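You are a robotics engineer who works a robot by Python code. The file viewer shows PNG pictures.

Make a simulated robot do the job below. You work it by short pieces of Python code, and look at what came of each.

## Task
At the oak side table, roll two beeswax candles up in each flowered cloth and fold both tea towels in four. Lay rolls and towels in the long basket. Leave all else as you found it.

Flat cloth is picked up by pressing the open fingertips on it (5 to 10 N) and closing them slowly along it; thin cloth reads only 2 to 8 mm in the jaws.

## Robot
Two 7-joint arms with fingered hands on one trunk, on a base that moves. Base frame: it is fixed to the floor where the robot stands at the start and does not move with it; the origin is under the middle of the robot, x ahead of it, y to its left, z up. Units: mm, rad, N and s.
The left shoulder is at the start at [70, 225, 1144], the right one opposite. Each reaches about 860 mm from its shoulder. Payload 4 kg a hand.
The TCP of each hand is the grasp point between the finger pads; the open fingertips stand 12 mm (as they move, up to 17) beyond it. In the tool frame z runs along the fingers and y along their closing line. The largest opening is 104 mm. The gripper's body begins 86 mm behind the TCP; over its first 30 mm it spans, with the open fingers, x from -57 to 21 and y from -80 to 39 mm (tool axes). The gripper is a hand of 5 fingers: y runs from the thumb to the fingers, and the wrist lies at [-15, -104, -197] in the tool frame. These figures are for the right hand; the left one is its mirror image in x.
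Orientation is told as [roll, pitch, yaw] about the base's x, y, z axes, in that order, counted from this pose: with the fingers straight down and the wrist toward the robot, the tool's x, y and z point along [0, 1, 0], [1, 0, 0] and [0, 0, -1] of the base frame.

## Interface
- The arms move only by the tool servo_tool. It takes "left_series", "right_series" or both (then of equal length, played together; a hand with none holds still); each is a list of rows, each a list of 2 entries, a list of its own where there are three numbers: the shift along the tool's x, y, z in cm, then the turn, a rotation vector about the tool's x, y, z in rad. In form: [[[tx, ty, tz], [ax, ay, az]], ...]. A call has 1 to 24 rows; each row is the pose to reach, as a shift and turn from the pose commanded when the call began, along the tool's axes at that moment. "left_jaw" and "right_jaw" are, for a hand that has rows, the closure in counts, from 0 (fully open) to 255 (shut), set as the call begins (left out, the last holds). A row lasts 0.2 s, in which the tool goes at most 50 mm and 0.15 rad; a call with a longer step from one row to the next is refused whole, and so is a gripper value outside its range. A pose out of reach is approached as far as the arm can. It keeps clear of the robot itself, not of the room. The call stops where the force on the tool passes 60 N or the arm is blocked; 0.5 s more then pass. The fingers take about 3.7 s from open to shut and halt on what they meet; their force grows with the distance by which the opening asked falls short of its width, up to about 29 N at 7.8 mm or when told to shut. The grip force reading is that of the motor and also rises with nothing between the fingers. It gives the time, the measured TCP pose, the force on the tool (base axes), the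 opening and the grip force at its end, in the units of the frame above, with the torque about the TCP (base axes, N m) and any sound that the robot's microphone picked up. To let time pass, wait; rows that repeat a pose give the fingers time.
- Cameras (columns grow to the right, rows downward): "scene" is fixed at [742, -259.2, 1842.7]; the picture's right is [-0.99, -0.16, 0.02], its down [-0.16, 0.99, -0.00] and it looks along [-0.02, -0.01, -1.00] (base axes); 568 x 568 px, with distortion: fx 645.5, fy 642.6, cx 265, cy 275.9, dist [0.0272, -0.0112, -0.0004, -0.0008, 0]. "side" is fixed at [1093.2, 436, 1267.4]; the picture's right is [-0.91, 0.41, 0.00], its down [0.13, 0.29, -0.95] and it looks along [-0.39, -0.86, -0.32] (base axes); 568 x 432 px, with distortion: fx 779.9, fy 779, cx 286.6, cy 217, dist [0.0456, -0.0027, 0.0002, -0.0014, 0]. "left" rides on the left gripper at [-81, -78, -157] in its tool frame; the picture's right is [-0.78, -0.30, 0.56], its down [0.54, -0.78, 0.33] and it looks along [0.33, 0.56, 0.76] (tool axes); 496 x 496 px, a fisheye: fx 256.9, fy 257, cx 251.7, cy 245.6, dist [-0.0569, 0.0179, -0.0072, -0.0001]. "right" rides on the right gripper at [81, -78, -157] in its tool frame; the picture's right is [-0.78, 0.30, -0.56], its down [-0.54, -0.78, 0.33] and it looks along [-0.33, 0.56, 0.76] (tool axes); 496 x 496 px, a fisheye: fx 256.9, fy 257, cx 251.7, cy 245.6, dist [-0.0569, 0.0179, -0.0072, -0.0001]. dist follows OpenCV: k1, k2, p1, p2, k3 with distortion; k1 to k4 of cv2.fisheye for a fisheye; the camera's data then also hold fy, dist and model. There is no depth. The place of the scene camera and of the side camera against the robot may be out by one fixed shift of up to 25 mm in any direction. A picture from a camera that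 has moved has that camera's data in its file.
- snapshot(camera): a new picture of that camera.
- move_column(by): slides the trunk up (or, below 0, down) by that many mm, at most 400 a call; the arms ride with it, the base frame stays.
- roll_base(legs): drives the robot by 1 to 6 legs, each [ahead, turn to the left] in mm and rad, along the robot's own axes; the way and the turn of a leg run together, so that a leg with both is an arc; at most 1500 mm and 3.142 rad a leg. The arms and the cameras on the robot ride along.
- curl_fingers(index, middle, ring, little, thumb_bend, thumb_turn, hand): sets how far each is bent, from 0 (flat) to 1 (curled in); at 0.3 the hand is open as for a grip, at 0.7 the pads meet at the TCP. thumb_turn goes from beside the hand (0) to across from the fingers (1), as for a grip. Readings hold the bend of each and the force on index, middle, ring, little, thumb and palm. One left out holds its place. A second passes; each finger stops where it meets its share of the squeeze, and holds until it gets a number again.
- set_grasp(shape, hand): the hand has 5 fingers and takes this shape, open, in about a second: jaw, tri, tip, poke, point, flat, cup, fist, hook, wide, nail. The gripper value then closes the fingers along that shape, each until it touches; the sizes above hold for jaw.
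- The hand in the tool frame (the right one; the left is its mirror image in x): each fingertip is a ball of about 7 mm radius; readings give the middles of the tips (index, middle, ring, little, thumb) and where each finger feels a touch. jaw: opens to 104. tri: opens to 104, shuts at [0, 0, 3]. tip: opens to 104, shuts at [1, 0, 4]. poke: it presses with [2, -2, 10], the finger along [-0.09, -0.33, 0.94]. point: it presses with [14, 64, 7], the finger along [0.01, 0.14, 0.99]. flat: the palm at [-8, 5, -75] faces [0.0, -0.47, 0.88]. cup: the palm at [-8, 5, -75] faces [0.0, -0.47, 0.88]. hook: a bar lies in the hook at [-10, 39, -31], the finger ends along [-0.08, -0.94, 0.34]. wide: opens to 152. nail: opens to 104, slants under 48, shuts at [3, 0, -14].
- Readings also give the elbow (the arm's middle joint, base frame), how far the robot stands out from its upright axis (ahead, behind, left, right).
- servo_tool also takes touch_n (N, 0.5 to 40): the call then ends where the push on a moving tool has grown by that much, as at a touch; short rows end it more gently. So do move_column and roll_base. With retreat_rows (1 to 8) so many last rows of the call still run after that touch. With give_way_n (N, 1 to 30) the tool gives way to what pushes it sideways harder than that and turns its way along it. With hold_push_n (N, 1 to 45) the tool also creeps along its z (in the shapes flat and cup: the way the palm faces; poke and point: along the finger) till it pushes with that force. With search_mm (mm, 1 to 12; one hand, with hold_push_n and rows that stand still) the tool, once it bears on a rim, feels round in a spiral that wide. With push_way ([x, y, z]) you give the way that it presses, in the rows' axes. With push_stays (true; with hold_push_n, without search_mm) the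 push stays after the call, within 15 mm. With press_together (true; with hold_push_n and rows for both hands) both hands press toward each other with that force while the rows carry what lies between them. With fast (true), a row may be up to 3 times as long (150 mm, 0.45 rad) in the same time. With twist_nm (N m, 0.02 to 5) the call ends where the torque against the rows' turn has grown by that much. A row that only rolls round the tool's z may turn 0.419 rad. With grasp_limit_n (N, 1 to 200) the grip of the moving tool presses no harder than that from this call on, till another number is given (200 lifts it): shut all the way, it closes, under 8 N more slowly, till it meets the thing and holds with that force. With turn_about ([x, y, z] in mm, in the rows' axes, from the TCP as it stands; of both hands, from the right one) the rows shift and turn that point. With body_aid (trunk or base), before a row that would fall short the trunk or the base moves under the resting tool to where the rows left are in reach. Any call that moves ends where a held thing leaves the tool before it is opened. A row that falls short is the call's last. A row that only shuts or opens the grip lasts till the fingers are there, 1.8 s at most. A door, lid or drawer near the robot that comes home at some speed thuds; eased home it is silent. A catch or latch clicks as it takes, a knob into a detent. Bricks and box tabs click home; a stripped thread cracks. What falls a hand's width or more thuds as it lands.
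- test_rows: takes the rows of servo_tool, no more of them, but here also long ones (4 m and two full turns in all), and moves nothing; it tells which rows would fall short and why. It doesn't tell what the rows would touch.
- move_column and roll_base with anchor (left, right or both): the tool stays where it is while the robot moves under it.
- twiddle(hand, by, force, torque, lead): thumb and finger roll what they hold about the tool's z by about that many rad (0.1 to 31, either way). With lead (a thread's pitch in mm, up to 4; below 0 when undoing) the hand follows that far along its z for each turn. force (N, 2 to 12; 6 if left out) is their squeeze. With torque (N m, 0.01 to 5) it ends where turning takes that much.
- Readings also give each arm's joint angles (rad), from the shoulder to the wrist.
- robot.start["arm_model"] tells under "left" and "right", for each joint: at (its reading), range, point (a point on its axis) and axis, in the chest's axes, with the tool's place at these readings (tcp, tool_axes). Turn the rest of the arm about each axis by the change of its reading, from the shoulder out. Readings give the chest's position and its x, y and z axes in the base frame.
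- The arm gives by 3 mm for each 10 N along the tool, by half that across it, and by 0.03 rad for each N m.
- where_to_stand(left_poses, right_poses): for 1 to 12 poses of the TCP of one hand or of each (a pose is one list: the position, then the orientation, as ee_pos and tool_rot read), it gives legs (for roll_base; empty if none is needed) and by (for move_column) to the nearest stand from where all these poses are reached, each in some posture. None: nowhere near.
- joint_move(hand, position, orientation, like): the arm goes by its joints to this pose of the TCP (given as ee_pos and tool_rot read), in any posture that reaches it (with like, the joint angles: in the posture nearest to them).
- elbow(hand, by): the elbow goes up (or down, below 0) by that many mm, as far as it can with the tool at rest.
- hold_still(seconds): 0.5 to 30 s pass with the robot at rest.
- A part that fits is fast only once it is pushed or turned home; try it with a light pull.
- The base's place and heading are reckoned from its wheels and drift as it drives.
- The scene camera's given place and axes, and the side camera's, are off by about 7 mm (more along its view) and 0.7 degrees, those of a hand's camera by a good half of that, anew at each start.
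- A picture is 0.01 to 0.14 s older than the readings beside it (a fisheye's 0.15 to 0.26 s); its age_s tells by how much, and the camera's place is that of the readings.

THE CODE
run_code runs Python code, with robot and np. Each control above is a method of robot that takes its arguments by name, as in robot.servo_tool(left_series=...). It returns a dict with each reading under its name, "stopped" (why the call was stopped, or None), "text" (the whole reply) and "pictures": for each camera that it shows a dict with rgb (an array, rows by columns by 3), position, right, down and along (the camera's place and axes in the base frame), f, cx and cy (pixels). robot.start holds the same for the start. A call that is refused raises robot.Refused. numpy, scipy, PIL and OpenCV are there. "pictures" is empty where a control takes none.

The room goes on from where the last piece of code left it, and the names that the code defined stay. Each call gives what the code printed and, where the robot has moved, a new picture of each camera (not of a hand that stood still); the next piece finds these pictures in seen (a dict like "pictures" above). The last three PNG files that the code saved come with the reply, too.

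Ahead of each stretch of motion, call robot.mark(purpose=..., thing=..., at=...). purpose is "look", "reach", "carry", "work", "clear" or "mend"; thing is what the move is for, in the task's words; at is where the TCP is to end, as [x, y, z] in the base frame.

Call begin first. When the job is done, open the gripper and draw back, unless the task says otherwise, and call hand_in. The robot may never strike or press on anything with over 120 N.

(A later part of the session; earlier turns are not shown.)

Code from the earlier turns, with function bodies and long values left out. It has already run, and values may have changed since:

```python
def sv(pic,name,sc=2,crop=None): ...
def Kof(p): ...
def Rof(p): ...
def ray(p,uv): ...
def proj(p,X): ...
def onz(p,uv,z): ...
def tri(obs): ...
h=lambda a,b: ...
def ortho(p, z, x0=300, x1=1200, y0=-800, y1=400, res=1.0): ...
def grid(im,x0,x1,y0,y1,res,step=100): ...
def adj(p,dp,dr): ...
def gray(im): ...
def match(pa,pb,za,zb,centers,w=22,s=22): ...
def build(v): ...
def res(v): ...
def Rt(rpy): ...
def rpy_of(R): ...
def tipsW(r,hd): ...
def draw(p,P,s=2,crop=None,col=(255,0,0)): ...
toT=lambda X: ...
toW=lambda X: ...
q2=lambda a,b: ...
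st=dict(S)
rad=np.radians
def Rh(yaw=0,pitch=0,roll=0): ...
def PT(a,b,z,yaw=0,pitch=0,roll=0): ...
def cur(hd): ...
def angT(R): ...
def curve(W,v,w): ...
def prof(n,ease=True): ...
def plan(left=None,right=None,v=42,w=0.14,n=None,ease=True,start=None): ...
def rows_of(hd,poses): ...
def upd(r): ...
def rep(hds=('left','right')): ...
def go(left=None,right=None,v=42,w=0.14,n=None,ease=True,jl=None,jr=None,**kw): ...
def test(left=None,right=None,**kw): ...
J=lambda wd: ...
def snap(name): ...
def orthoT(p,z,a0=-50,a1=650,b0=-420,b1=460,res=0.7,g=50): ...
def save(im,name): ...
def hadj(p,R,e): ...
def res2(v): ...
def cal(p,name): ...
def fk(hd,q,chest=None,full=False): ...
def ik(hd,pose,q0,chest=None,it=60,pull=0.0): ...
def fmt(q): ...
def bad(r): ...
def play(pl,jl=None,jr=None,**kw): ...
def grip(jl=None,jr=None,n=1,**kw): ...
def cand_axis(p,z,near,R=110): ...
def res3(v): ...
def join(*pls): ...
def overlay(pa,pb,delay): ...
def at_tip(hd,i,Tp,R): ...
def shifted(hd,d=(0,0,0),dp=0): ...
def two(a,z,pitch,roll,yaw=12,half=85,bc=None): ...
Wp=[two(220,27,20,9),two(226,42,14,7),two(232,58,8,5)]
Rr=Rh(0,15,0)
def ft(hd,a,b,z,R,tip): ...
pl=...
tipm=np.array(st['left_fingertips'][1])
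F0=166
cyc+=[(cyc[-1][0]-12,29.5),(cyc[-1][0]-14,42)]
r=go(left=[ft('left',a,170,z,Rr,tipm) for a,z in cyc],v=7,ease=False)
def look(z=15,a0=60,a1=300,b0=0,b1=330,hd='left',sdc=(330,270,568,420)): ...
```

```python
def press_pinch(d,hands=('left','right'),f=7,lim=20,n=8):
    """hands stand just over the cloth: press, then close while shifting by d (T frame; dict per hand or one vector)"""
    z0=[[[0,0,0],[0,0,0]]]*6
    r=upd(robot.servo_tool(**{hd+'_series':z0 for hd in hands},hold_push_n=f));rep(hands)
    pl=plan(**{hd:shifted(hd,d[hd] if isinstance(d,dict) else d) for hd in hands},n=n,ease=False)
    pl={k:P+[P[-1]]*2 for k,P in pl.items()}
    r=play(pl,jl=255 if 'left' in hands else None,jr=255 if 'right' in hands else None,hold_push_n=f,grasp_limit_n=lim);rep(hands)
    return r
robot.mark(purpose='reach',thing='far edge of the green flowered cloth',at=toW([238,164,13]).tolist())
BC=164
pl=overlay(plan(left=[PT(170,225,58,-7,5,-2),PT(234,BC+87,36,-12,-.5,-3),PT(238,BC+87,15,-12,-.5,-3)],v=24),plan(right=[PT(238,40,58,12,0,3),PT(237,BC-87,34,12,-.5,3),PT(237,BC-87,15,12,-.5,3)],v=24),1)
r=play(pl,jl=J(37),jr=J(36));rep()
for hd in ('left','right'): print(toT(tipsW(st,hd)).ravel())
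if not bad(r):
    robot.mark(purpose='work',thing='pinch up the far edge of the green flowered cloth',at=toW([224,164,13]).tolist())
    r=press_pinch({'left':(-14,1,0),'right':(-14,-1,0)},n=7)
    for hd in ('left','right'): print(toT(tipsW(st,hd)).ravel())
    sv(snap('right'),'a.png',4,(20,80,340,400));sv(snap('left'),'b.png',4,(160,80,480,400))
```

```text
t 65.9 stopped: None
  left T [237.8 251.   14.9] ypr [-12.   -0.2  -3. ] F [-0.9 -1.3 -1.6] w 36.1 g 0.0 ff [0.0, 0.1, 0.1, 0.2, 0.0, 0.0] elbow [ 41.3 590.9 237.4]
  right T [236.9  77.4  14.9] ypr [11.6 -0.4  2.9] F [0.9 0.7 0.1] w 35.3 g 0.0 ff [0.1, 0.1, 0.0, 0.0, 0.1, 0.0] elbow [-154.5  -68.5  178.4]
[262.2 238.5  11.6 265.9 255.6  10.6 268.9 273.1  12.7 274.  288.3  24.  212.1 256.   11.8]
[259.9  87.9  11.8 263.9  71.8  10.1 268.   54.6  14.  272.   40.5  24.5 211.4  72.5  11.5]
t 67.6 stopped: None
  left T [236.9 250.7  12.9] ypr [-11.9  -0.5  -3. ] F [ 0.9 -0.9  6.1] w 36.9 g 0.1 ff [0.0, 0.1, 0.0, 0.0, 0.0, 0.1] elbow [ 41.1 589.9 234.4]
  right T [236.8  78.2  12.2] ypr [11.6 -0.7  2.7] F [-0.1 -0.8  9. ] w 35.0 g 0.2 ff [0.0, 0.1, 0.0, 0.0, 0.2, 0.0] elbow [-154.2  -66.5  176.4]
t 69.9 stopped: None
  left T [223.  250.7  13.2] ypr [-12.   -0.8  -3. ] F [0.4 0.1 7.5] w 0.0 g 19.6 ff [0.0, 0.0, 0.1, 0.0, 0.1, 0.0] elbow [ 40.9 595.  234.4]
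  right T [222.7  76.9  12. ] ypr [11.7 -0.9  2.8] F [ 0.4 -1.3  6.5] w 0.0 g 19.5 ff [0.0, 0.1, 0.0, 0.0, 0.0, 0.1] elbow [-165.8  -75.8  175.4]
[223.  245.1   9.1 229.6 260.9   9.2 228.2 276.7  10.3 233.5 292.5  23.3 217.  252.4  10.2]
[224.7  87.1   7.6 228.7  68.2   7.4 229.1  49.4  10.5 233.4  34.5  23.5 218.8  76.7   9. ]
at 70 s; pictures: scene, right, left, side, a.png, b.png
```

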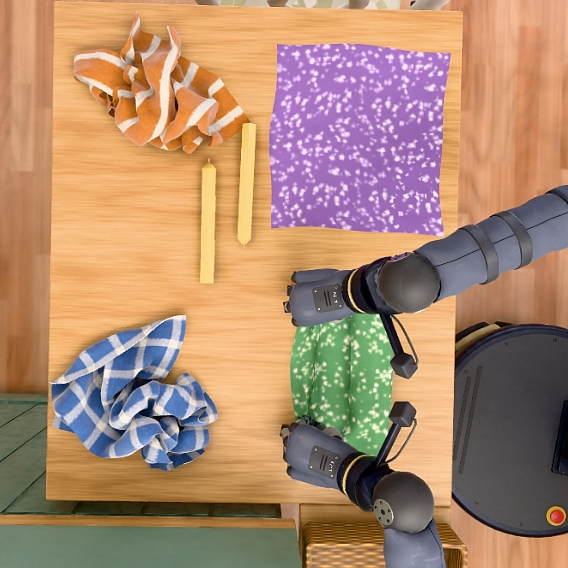

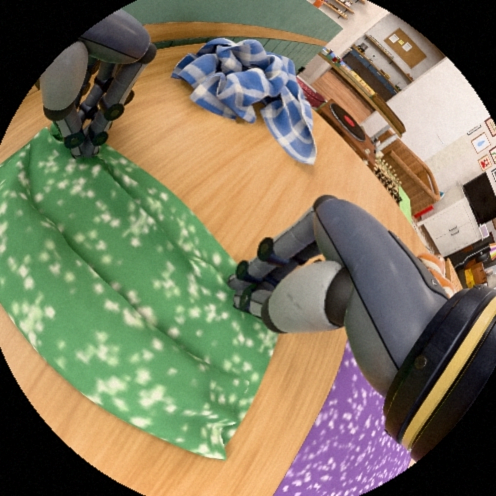

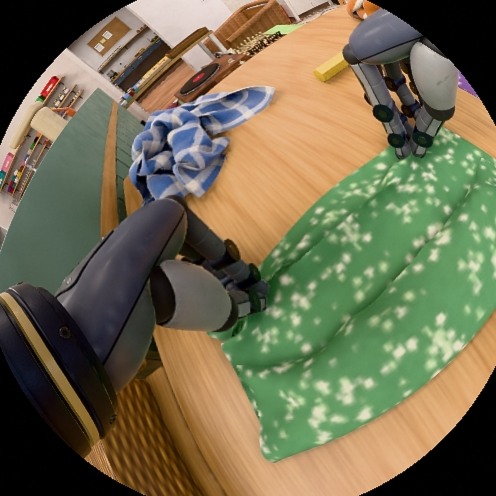

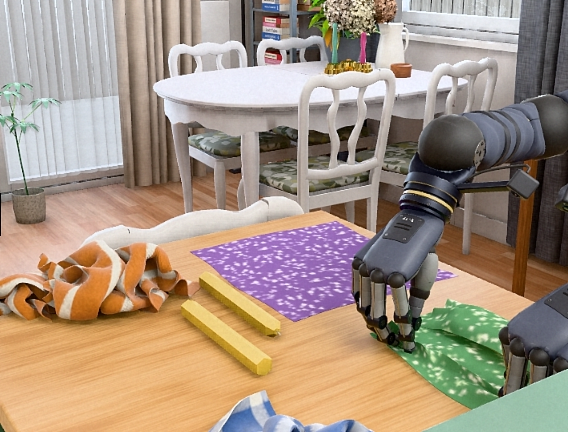

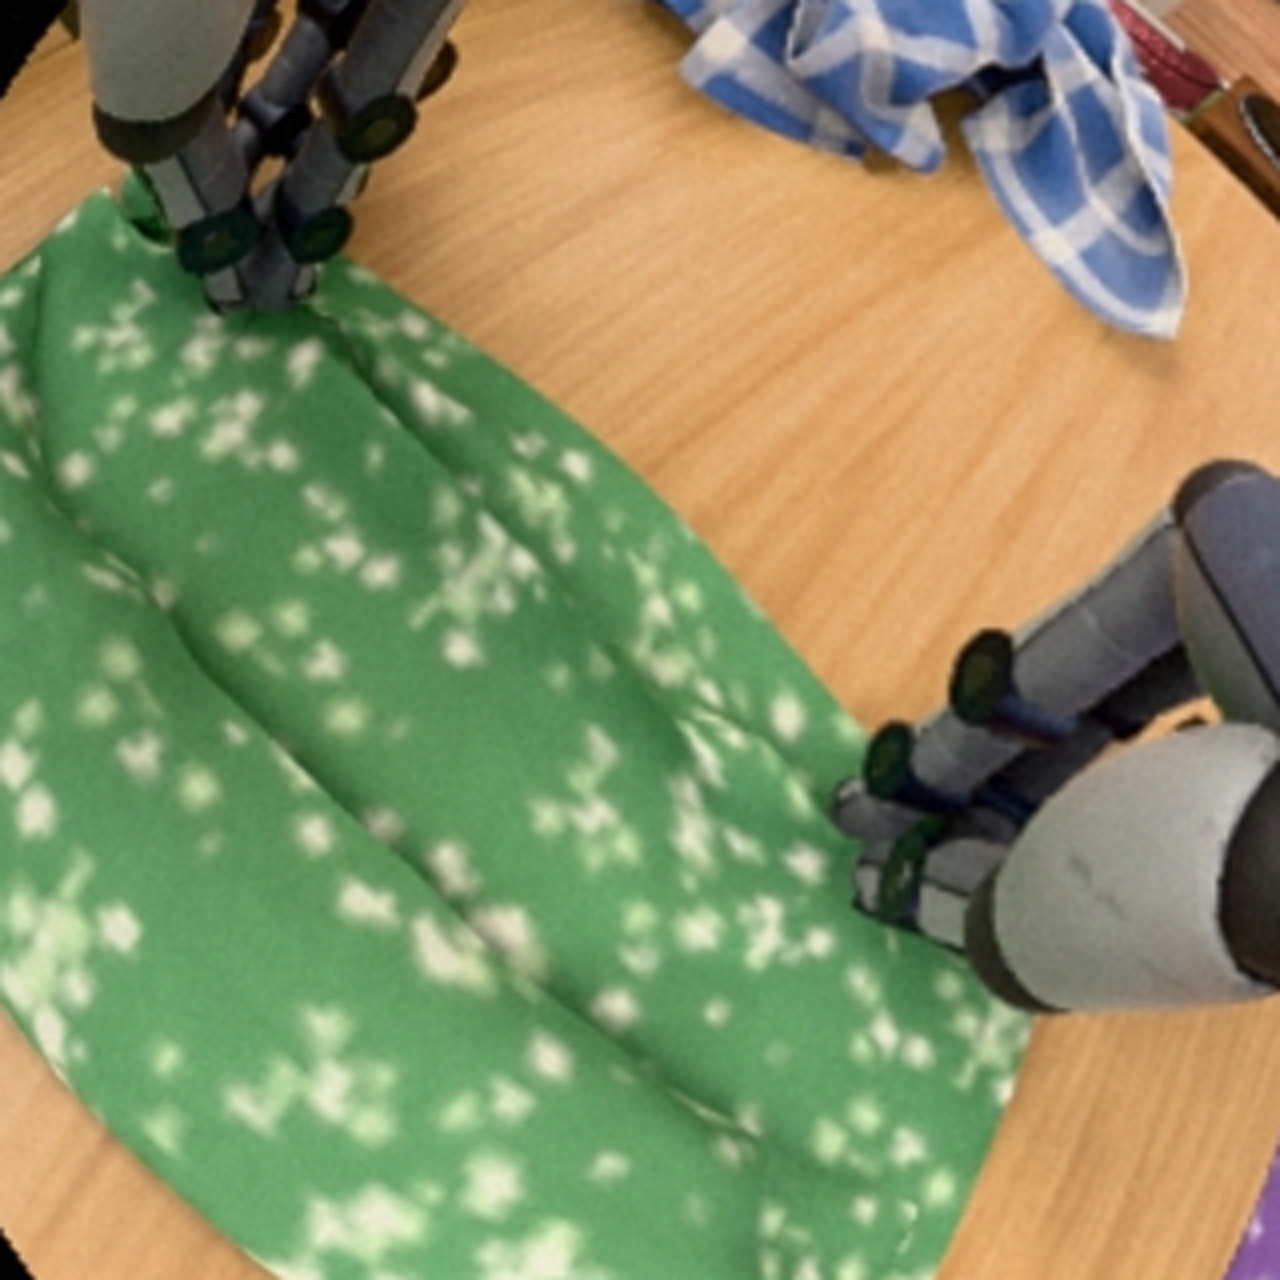

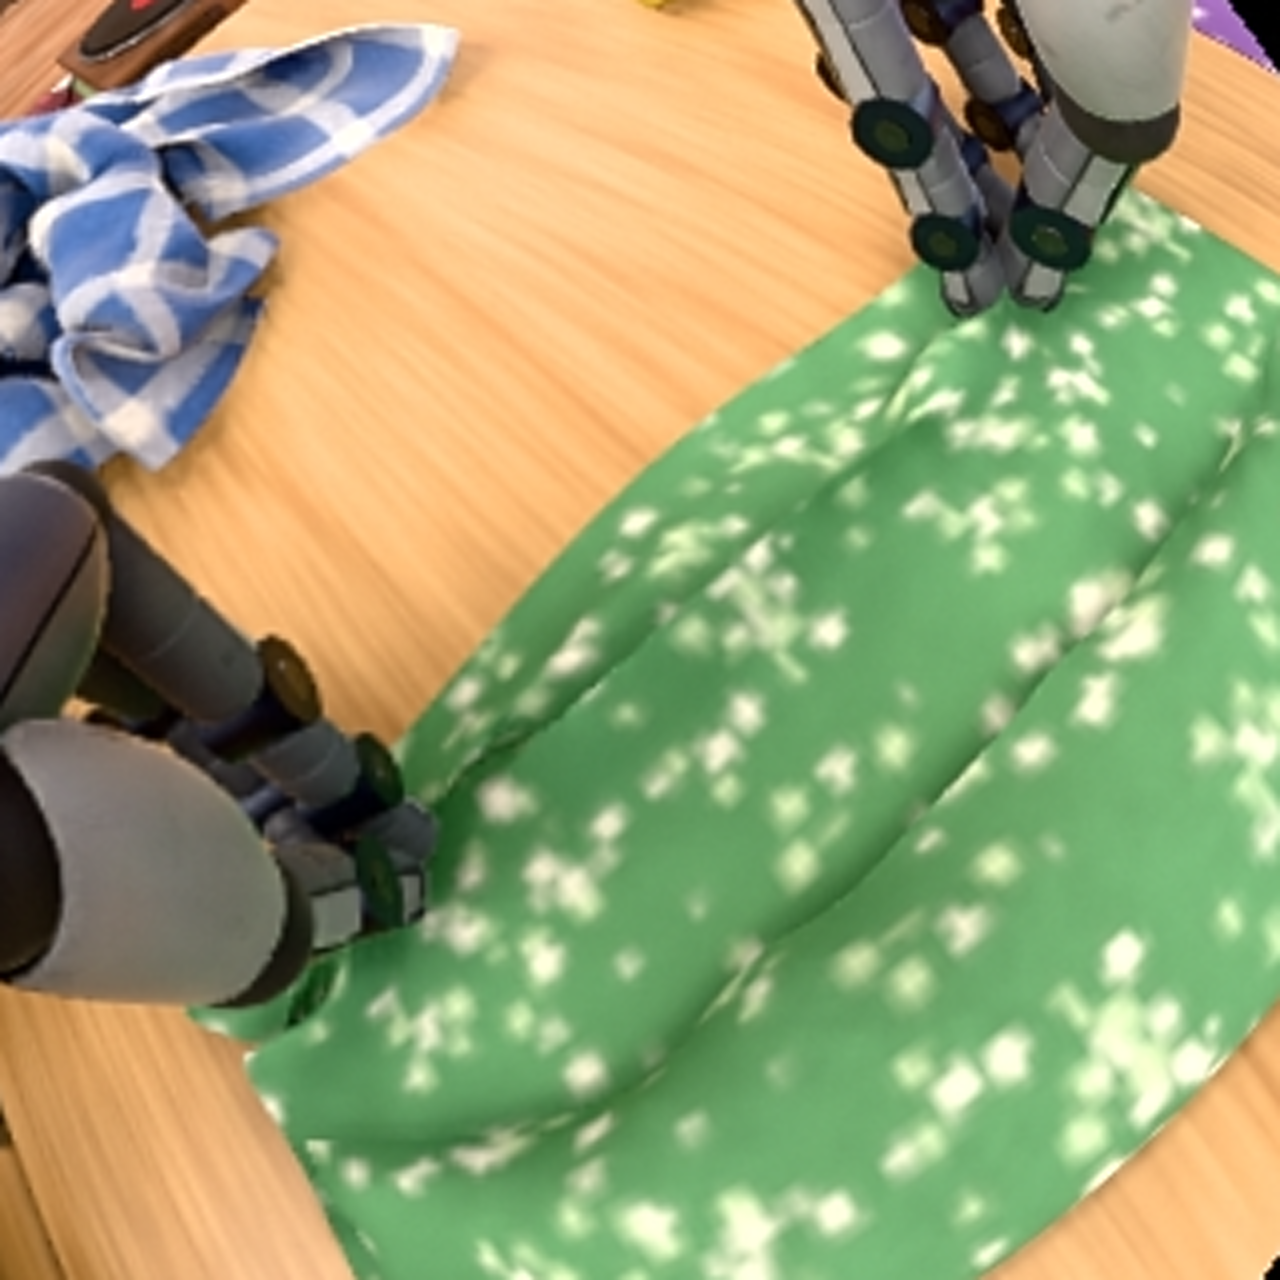

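```python
robot.mark(purpose='work',thing='wind the far edge of the green cloth over the candles',at=toW([86,164,27]).tolist())
BC=164
Wp=[two(216,30,-2,3,half=87),two(200,48,-6,3,half=87)]
r=go(left=[x[0] for x in Wp],right=[x[1] for x in Wp],v=9,w=.08);rep()
```

```text
t 71.9 stopped: None
  left T [200.  251.2  42.7] ypr [-12.   -5.5  -2.9] F [ 1.3 -0.8 -2. ] w 0.0 g 20.1 ff [0.1, 0.0, 0.0, 0.0, 0.0, 0.0] elbow [ 43.1 608.8 244.4]
  right T [200.7  76.8  43.7] ypr [12.2 -5.7  3.4] F [ 2.3  0.7 -0.8] w 0.0 g 19.7 ff [0.0, 0.1, 0.1, 0.0, 0.0, 0.1] elbow [-195.7  -98.3  181.4]
at 72 s; pictures: scene, right, left, side
```

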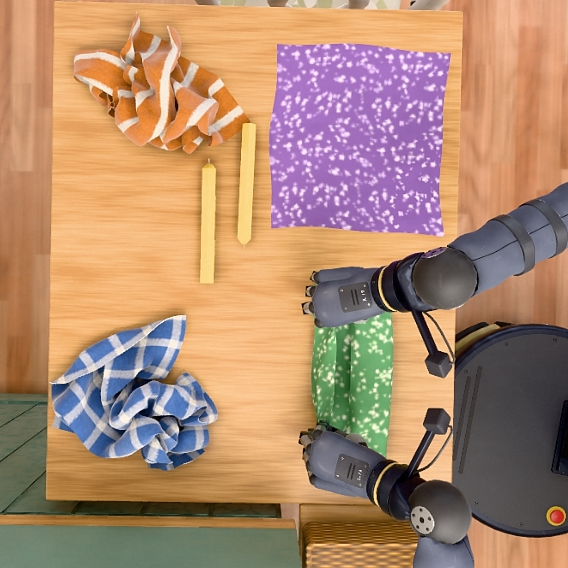

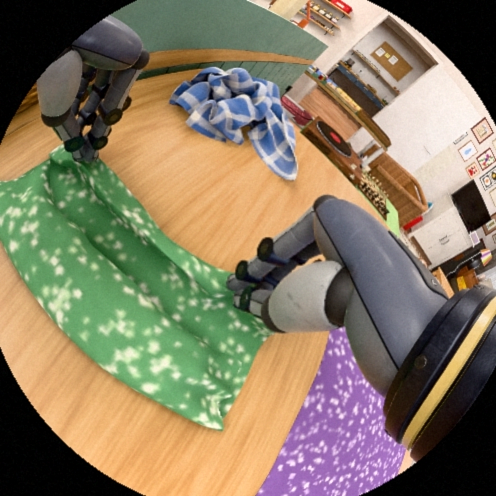

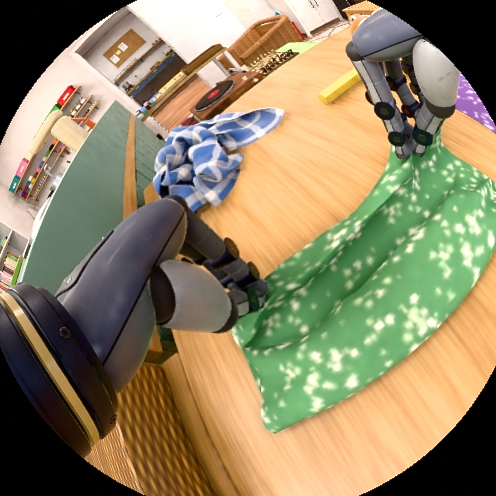

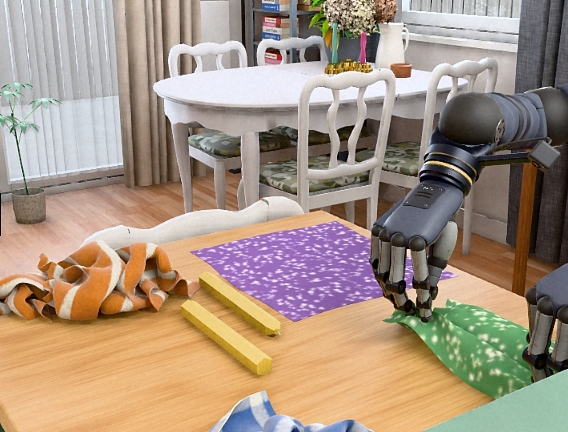

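```python
Wp=[two(172,70,-12,3,half=89),two(134,73,-20,3,half=89),two(102,55,-27,3,half=89),two(80,29,-30,3,half=89)]
r=go(left=[x[0] for x in Wp],right=[x[1] for x in Wp],v=11,w=.08);rep()
look(20,20,260,0,330)
sv(snap('right'),'a.png',4,(20,80,340,400))
```

```text
t 75.3 stopped: None
  left T [ 80.4 253.5  27.6] ypr [-12.1 -30.   -3. ] F [-0.9 -0.9 -0.1] w 0.0 g 20.0 ff [0.0, 0.1, 0.1, 0.0, 0.0, 0.1] elbow [ 36.8 588.5 214.4]
  right T [80.1 75.3 28.4] ypr [ 11.9 -29.8   2.7] F [-0.1 -2.3  0.8] w 0.0 g 19.8 ff [0.0, 0.0, 0.0, 0.0, 0.0, 0.0] elbow [-358.7 -148.2  200.4]
at 75 s; pictures: scene, right, left, side, b.png, c.png, a.png
```

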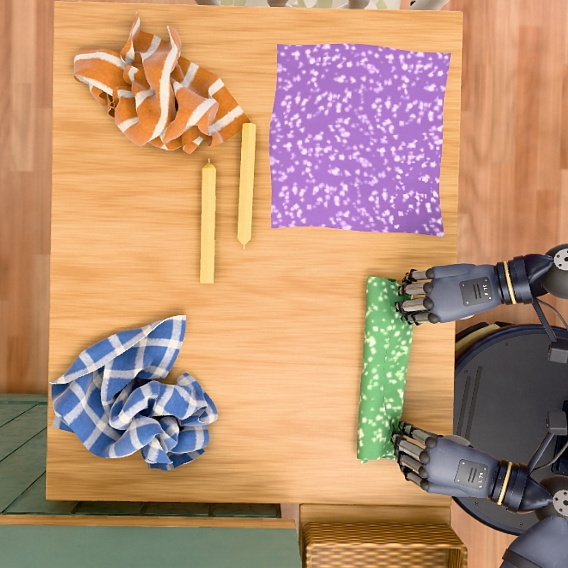

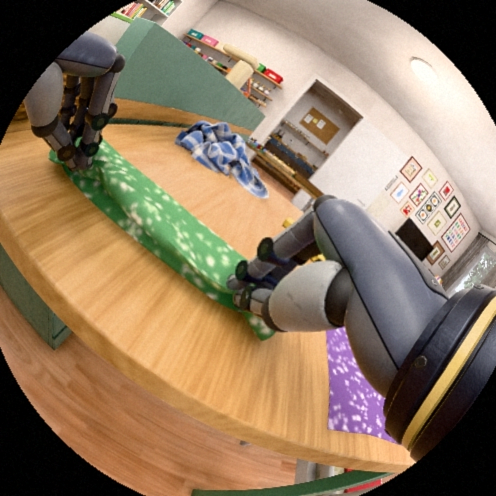

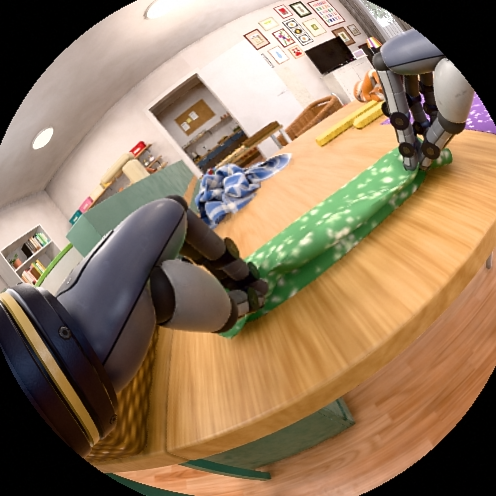

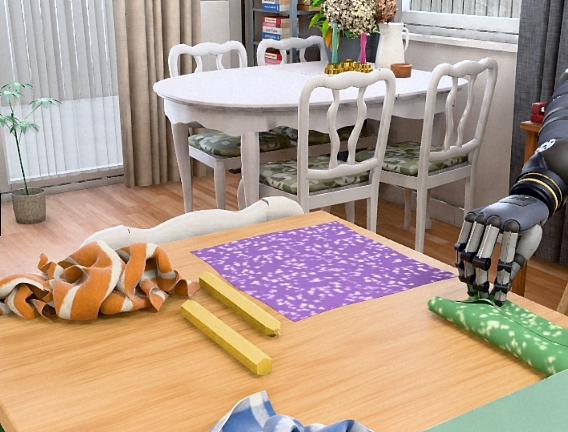

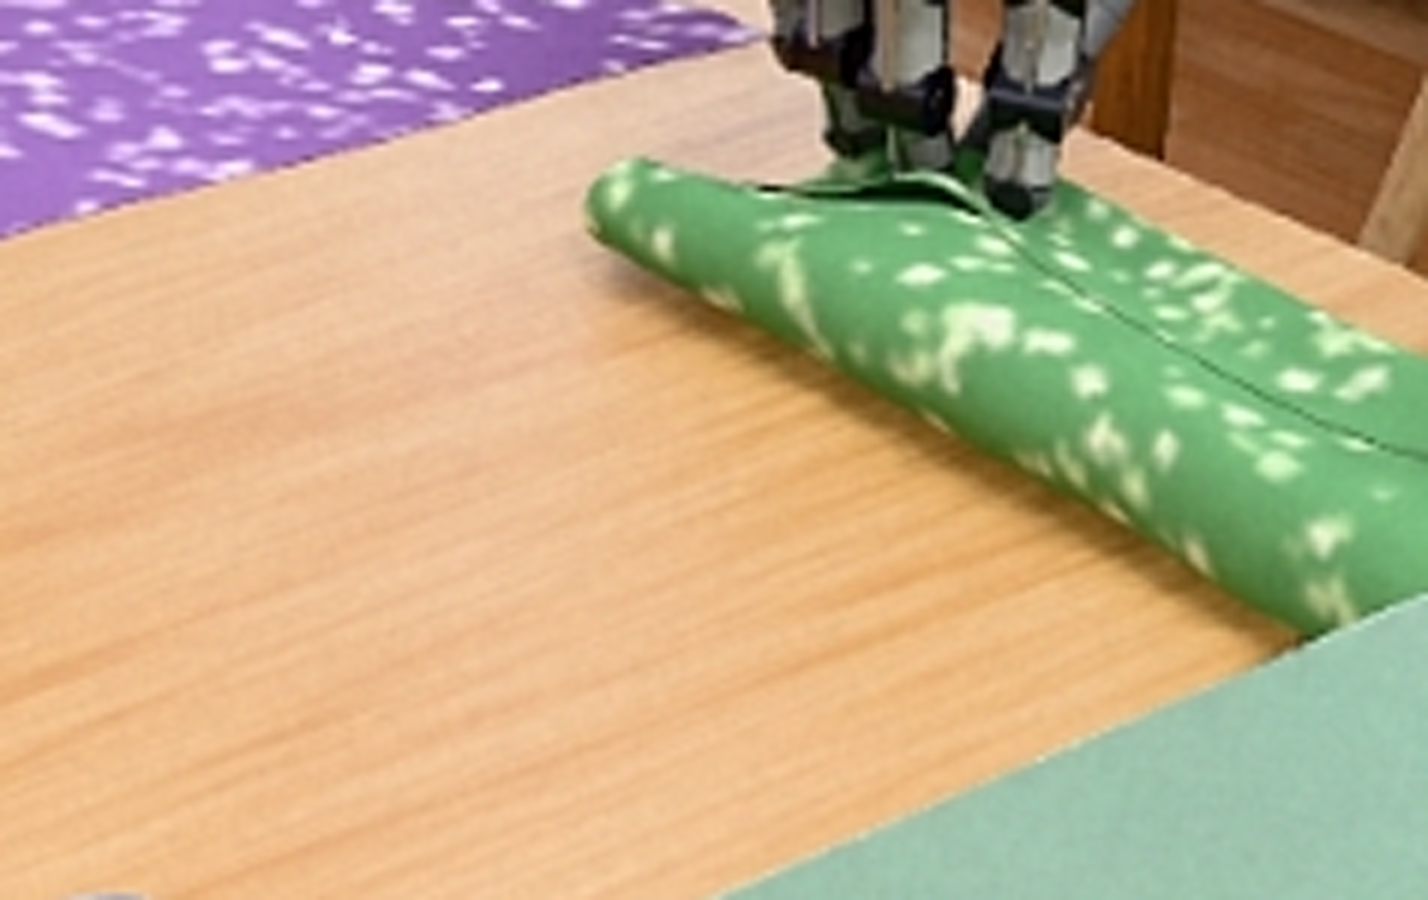

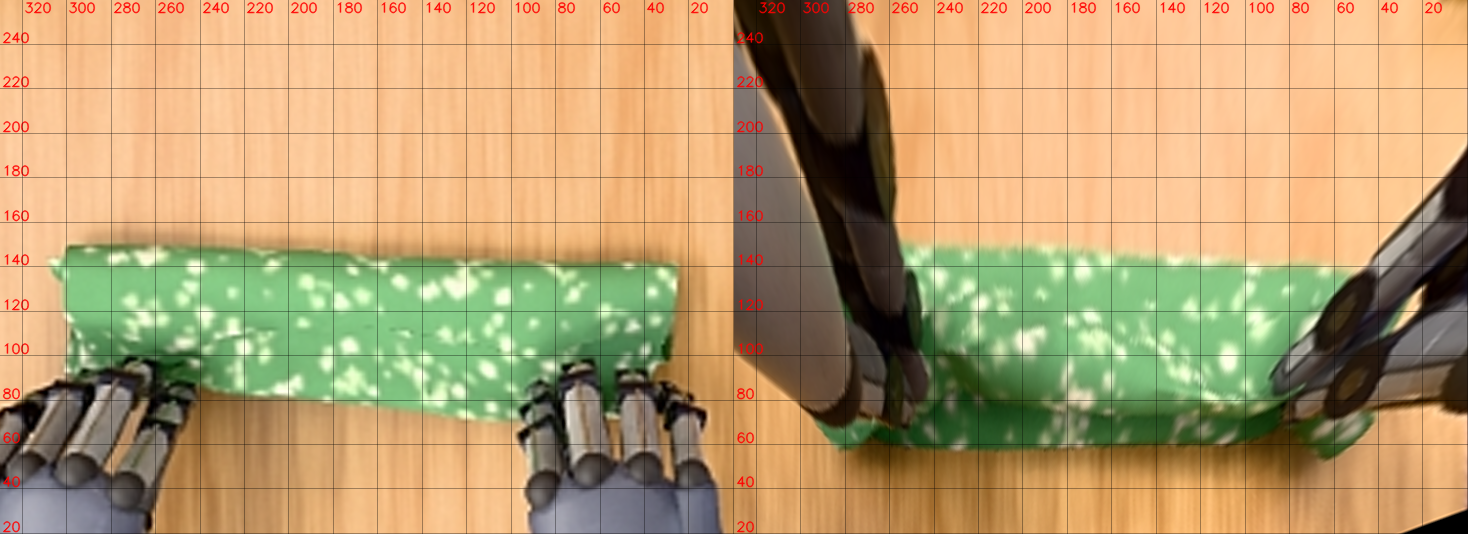

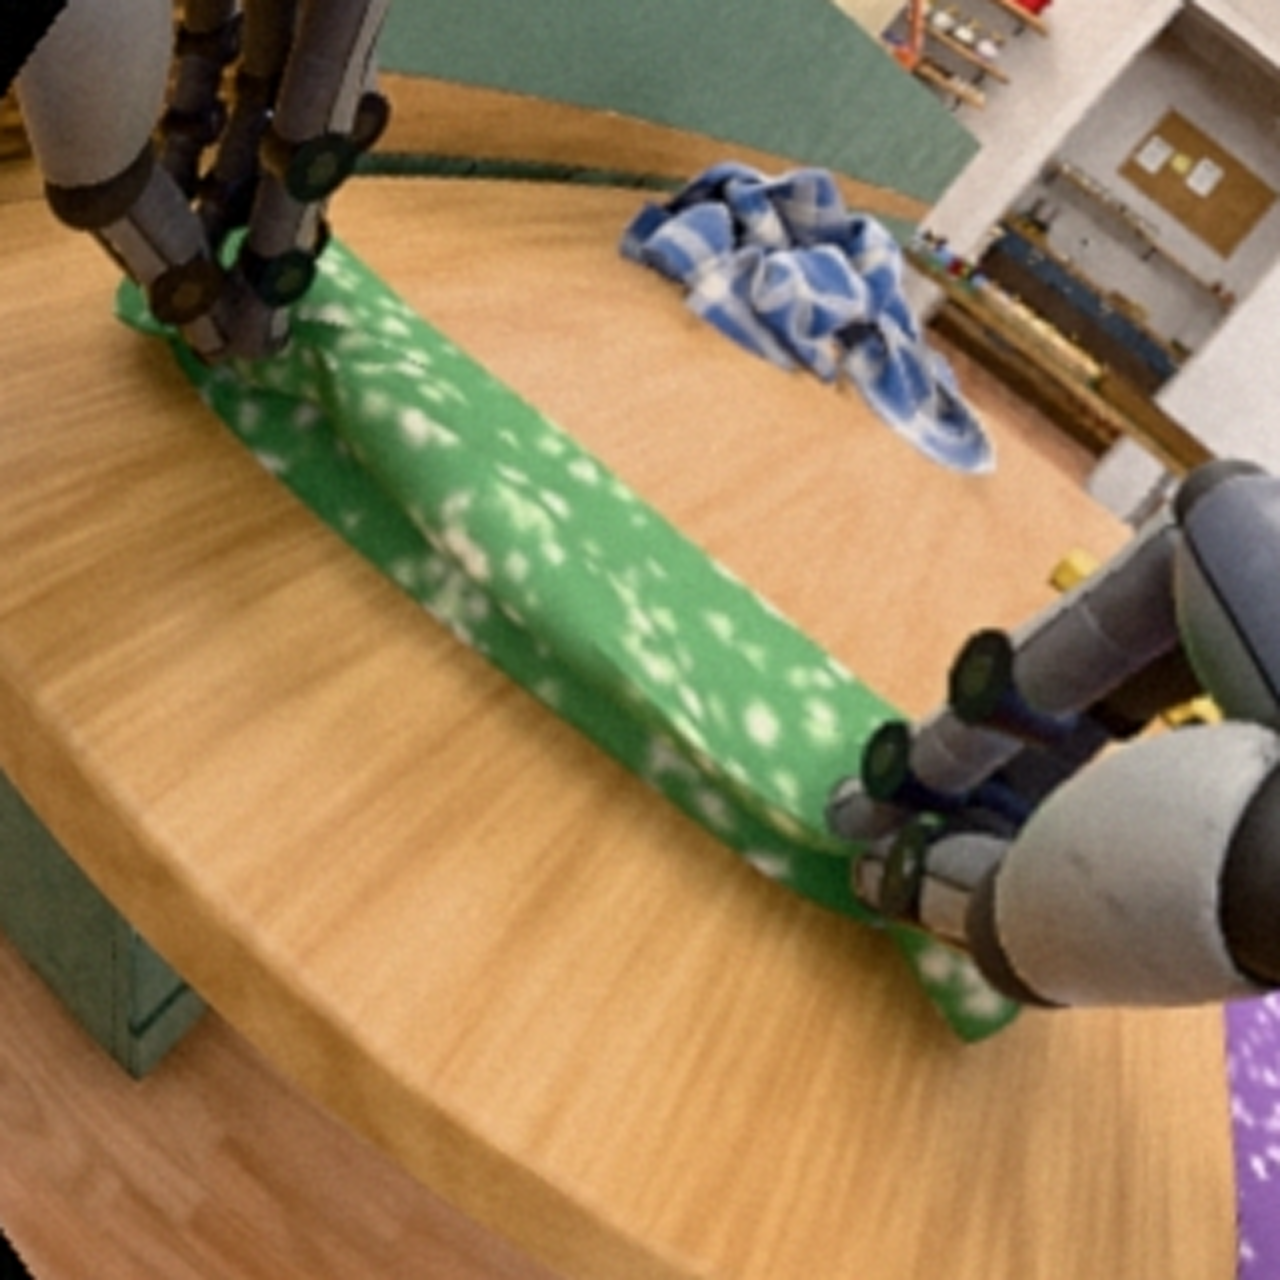

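```python
Wp=[two(70,22,-26,3,half=89),two(63,19,-22,3,half=89)]
r=go(left=[x[0] for x in Wp],right=[x[1] for x in Wp],v=6,w=.08);rep()
robot.mark(purpose='clear',thing='edge of the green flowered cloth',at=toW([40,164,60]).tolist())
Wp=[two(58,25,-22,3,half=89),two(48,42,-22,3,half=90),two(40,62,-22,3,half=92)]
pl=plan(left=[x[0] for x in Wp],right=[x[1] for x in Wp],v=8,w=.06)
pl={k:[cur(k)]*3+P for k,P in pl.items()}
r=play(pl,jl=J(28),jr=J(28));rep()
look(15,0,240,0,330)
sv(snap('right'),'a.png',4,(20,80,340,400))
```

```text
t 76.6 stopped: None
  left T [ 63.3 252.7  19.6] ypr [-11.9 -22.1  -3. ] F [ 0.4 -0.3 -0.4] w 0.0 g 20.1 ff [0.0, 0.0, 0.0, 0.0, 0.0, 0.0] elbow [ 35.8 588.7 208.4]
  right T [63.2 74.6 19. ] ypr [ 12.2 -22.3   2.9] F [-0.1 -0.1 -0.7] w 0.0 g 20.1 ff [0.1, 0.1, 0.0, 0.0, 0.0, 0.0] elbow [-356.2 -151.6  214.4]
t 80.1 stopped: None
  left T [ 40.3 256.2  62.2] ypr [-11.9 -22.1  -3. ] F [ 1.  -1.4 -1.5] w 27.6 g 0.1 ff [0.1, 0.0, 0.1, 0.1, 0.0, 0.1] elbow [ 38.7 581.2 225.4]
  right T [39.2 72.4 62. ] ypr [ 12.1 -21.7   3. ] F [ 0.2 -1.4 -0.6] w 29.4 g 0.0 ff [0.1, 0.1, 0.0, 0.0, 0.1, 0.0] elbow [-377.2 -156.4  255.4]
at 80 s; pictures: scene, right, left, side, b.png, c.png, a.png
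```

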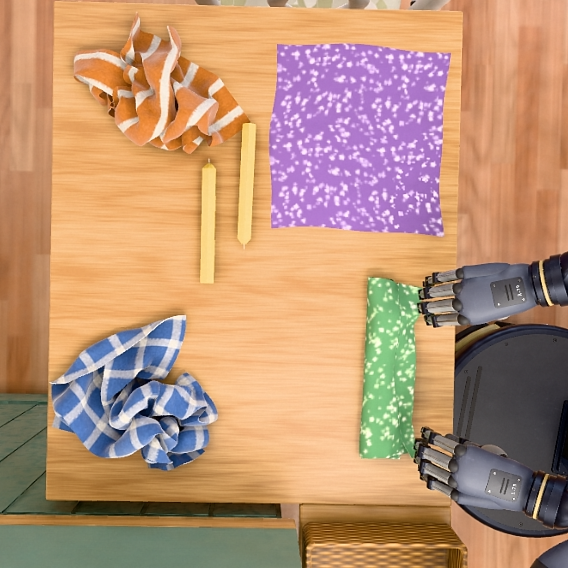

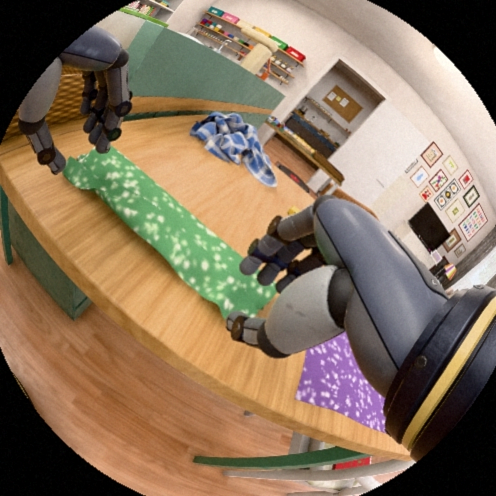

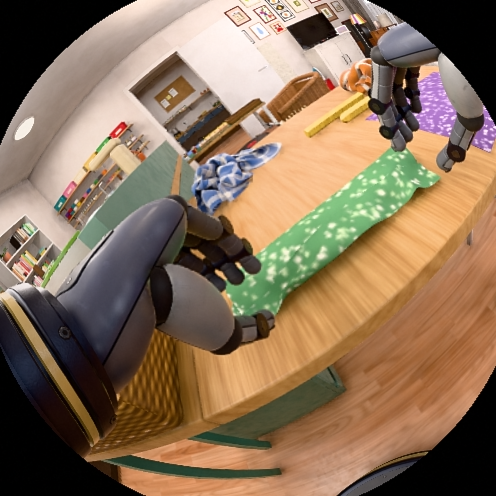

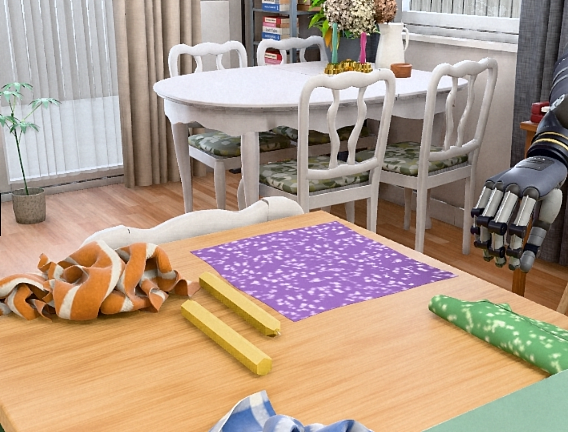

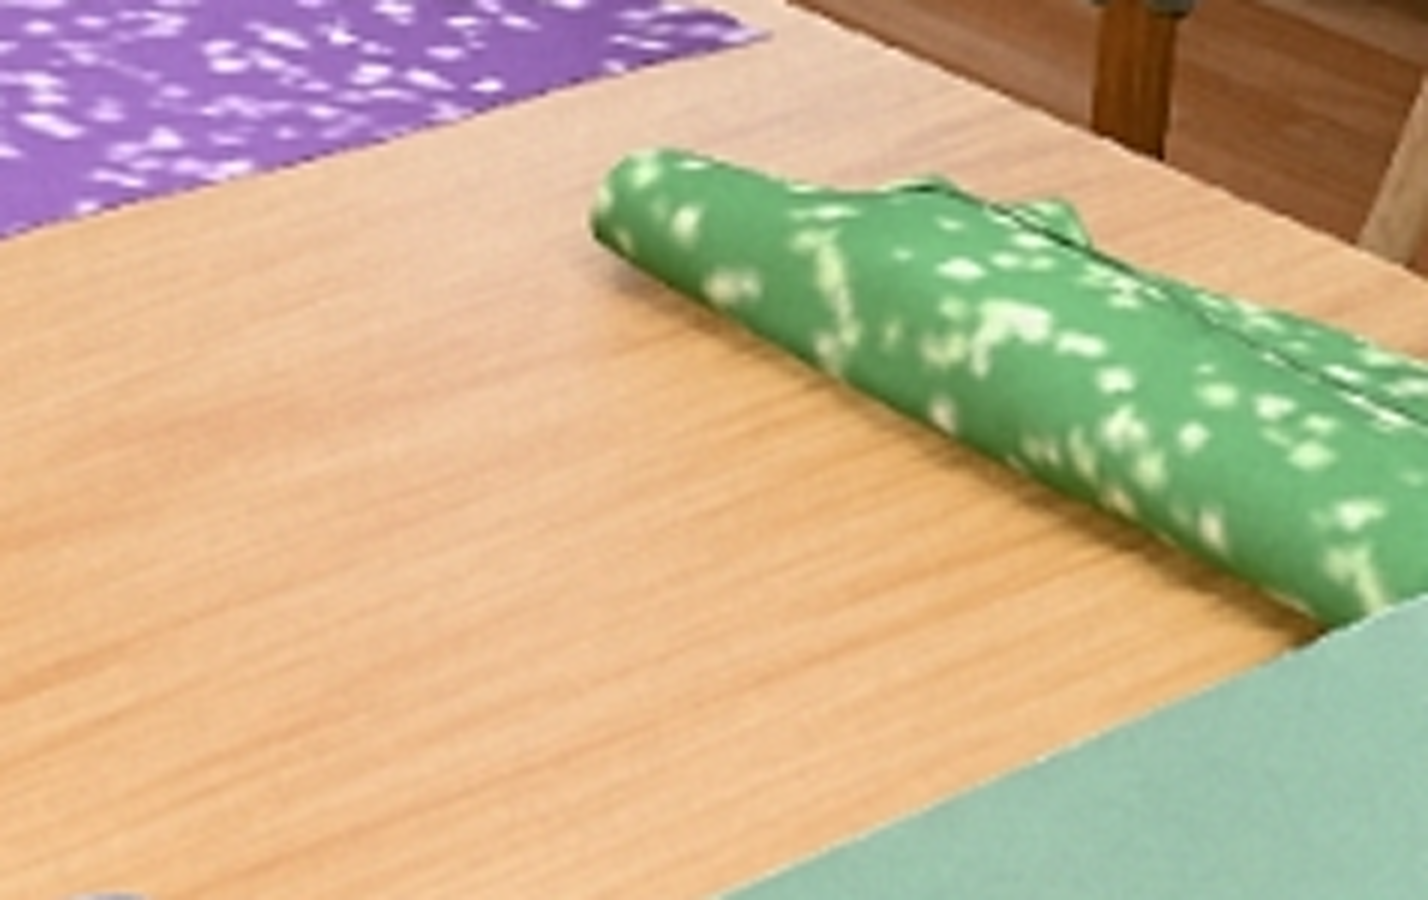

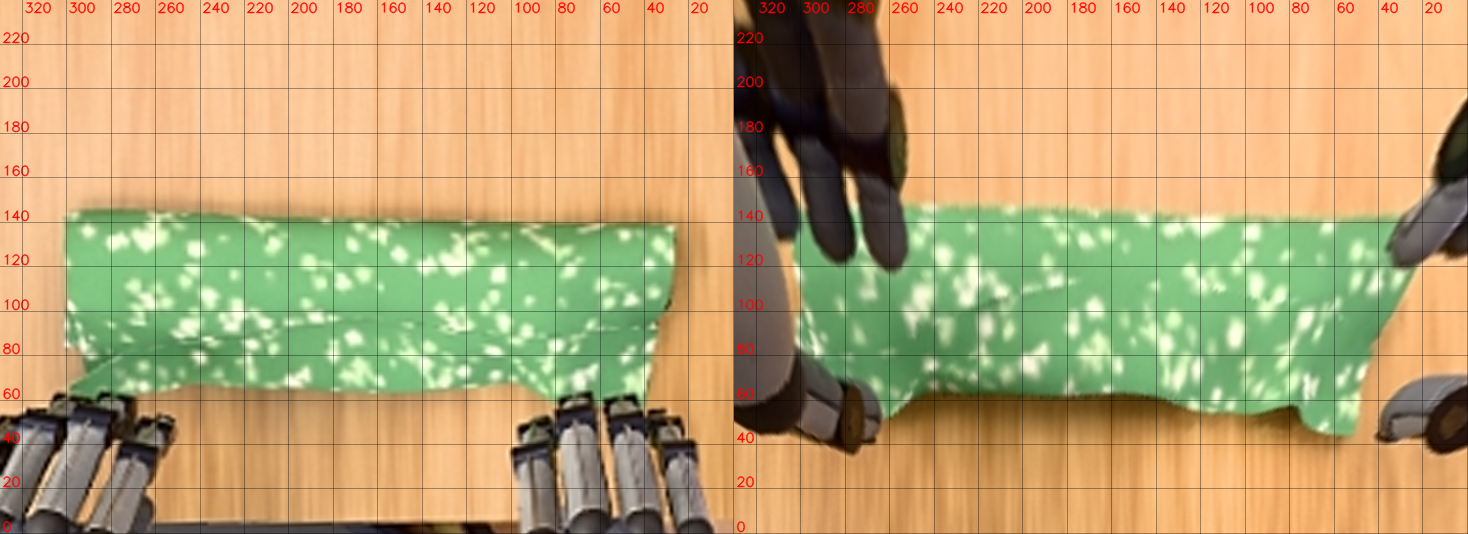

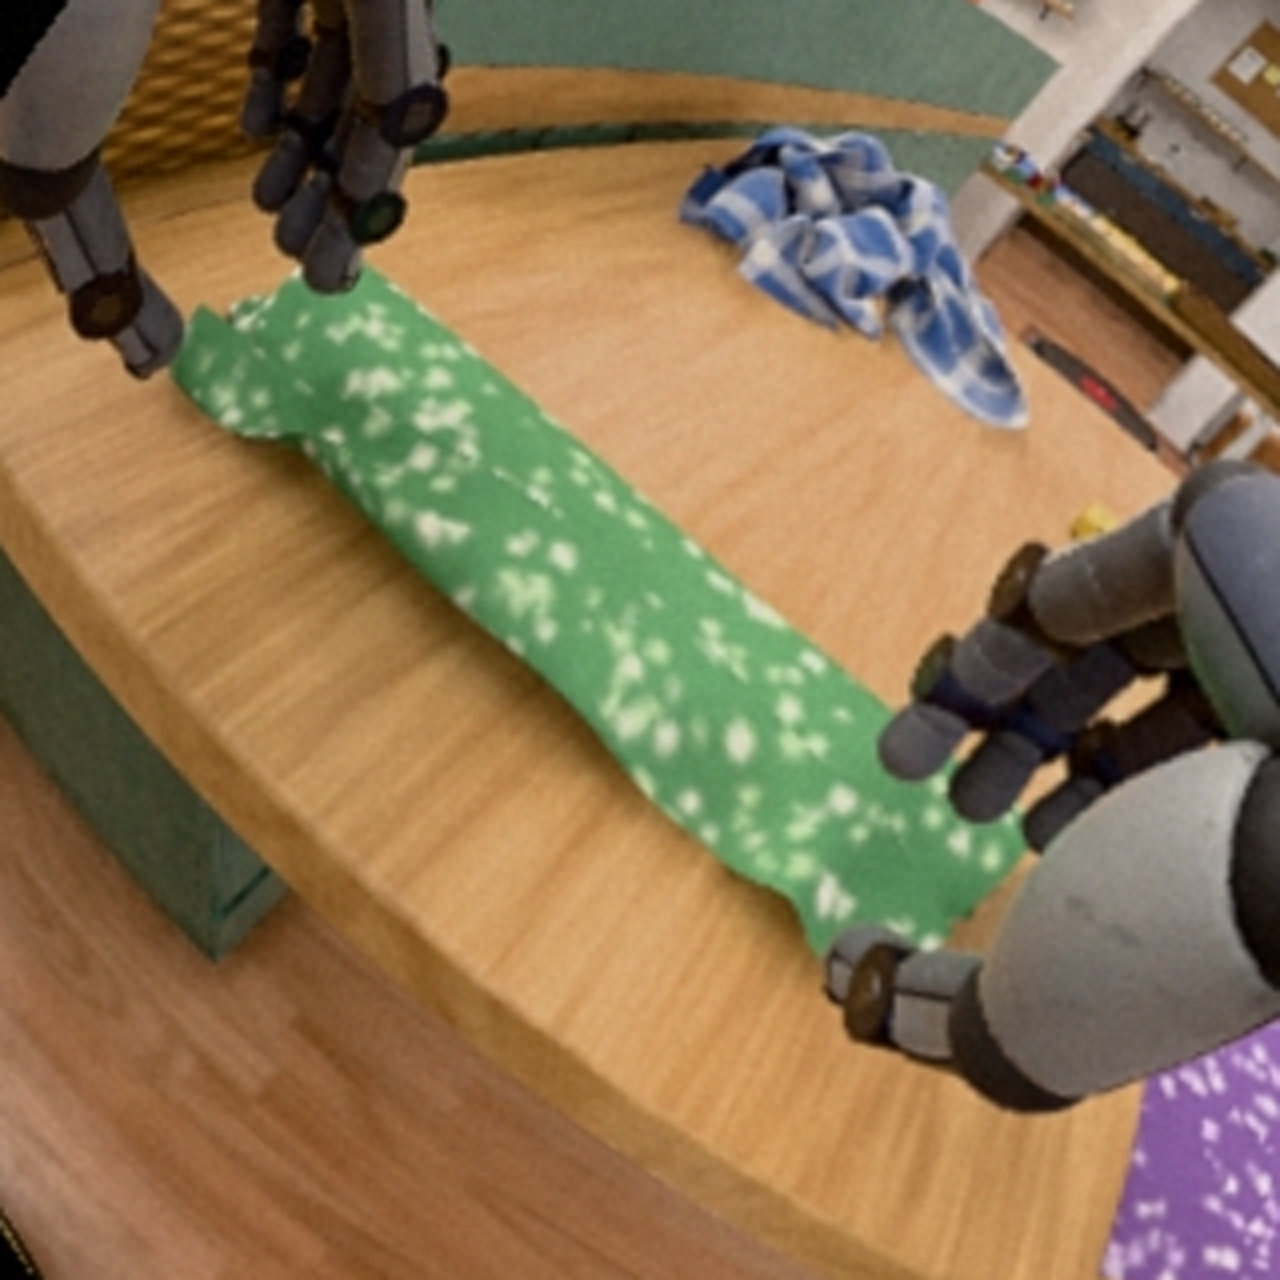

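```python
robot.mark(purpose='work',thing='brush open the hem of the green flowered cloth',at=toW([42,164,22]).tolist())
def thumbs(a,z,half=70,pitch=-26,roll=8,yaw=12):
    return at_tip('left',4,[a,BC+half,z],Rh(-yaw,pitch,-roll)),at_tip('right',4,[a,BC-half,z],Rh(yaw,pitch,roll))
Wp=[thumbs(70,52,78,-25,6),thumbs(90,42,68),thumbs(87,30.5,68),thumbs(74,25.5,68),thumbs(60,19,68,-28),thumbs(45,12.5,68,-30),thumbs(25,11,68,-30),thumbs(14,24,68,-30)]
r=go(left=[x[0] for x in Wp],right=[x[1] for x in Wp],v=10,w=.08);rep()
look(12,0,240,0,330)
sv(snap('right'),'a.png',4,(20,80,340,400))
```

```text
t 84.4 stopped: None
  left T [ 31.  228.4  38. ] ypr [-11.9 -29.6  -8.4] F [-0.8 -0.6 -1.5] w 27.6 g 0.1 ff [0.0, 0.0, 0.0, 0.0, 0.0, 0.0] elbow [ 29.9 564.3 198.4]
  right T [32.1 99.  37.3] ypr [ 11.7 -29.9   7.9] F [-1.4 -1.  -0.9] w 29.4 g 0.1 ff [0.0, 0.1, 0.0, 0.0, 0.0, 0.1] elbow [-387.9 -153.6  232.4]
at 84 s; pictures: scene, right, left, side, b.png, c.png, a.png
```

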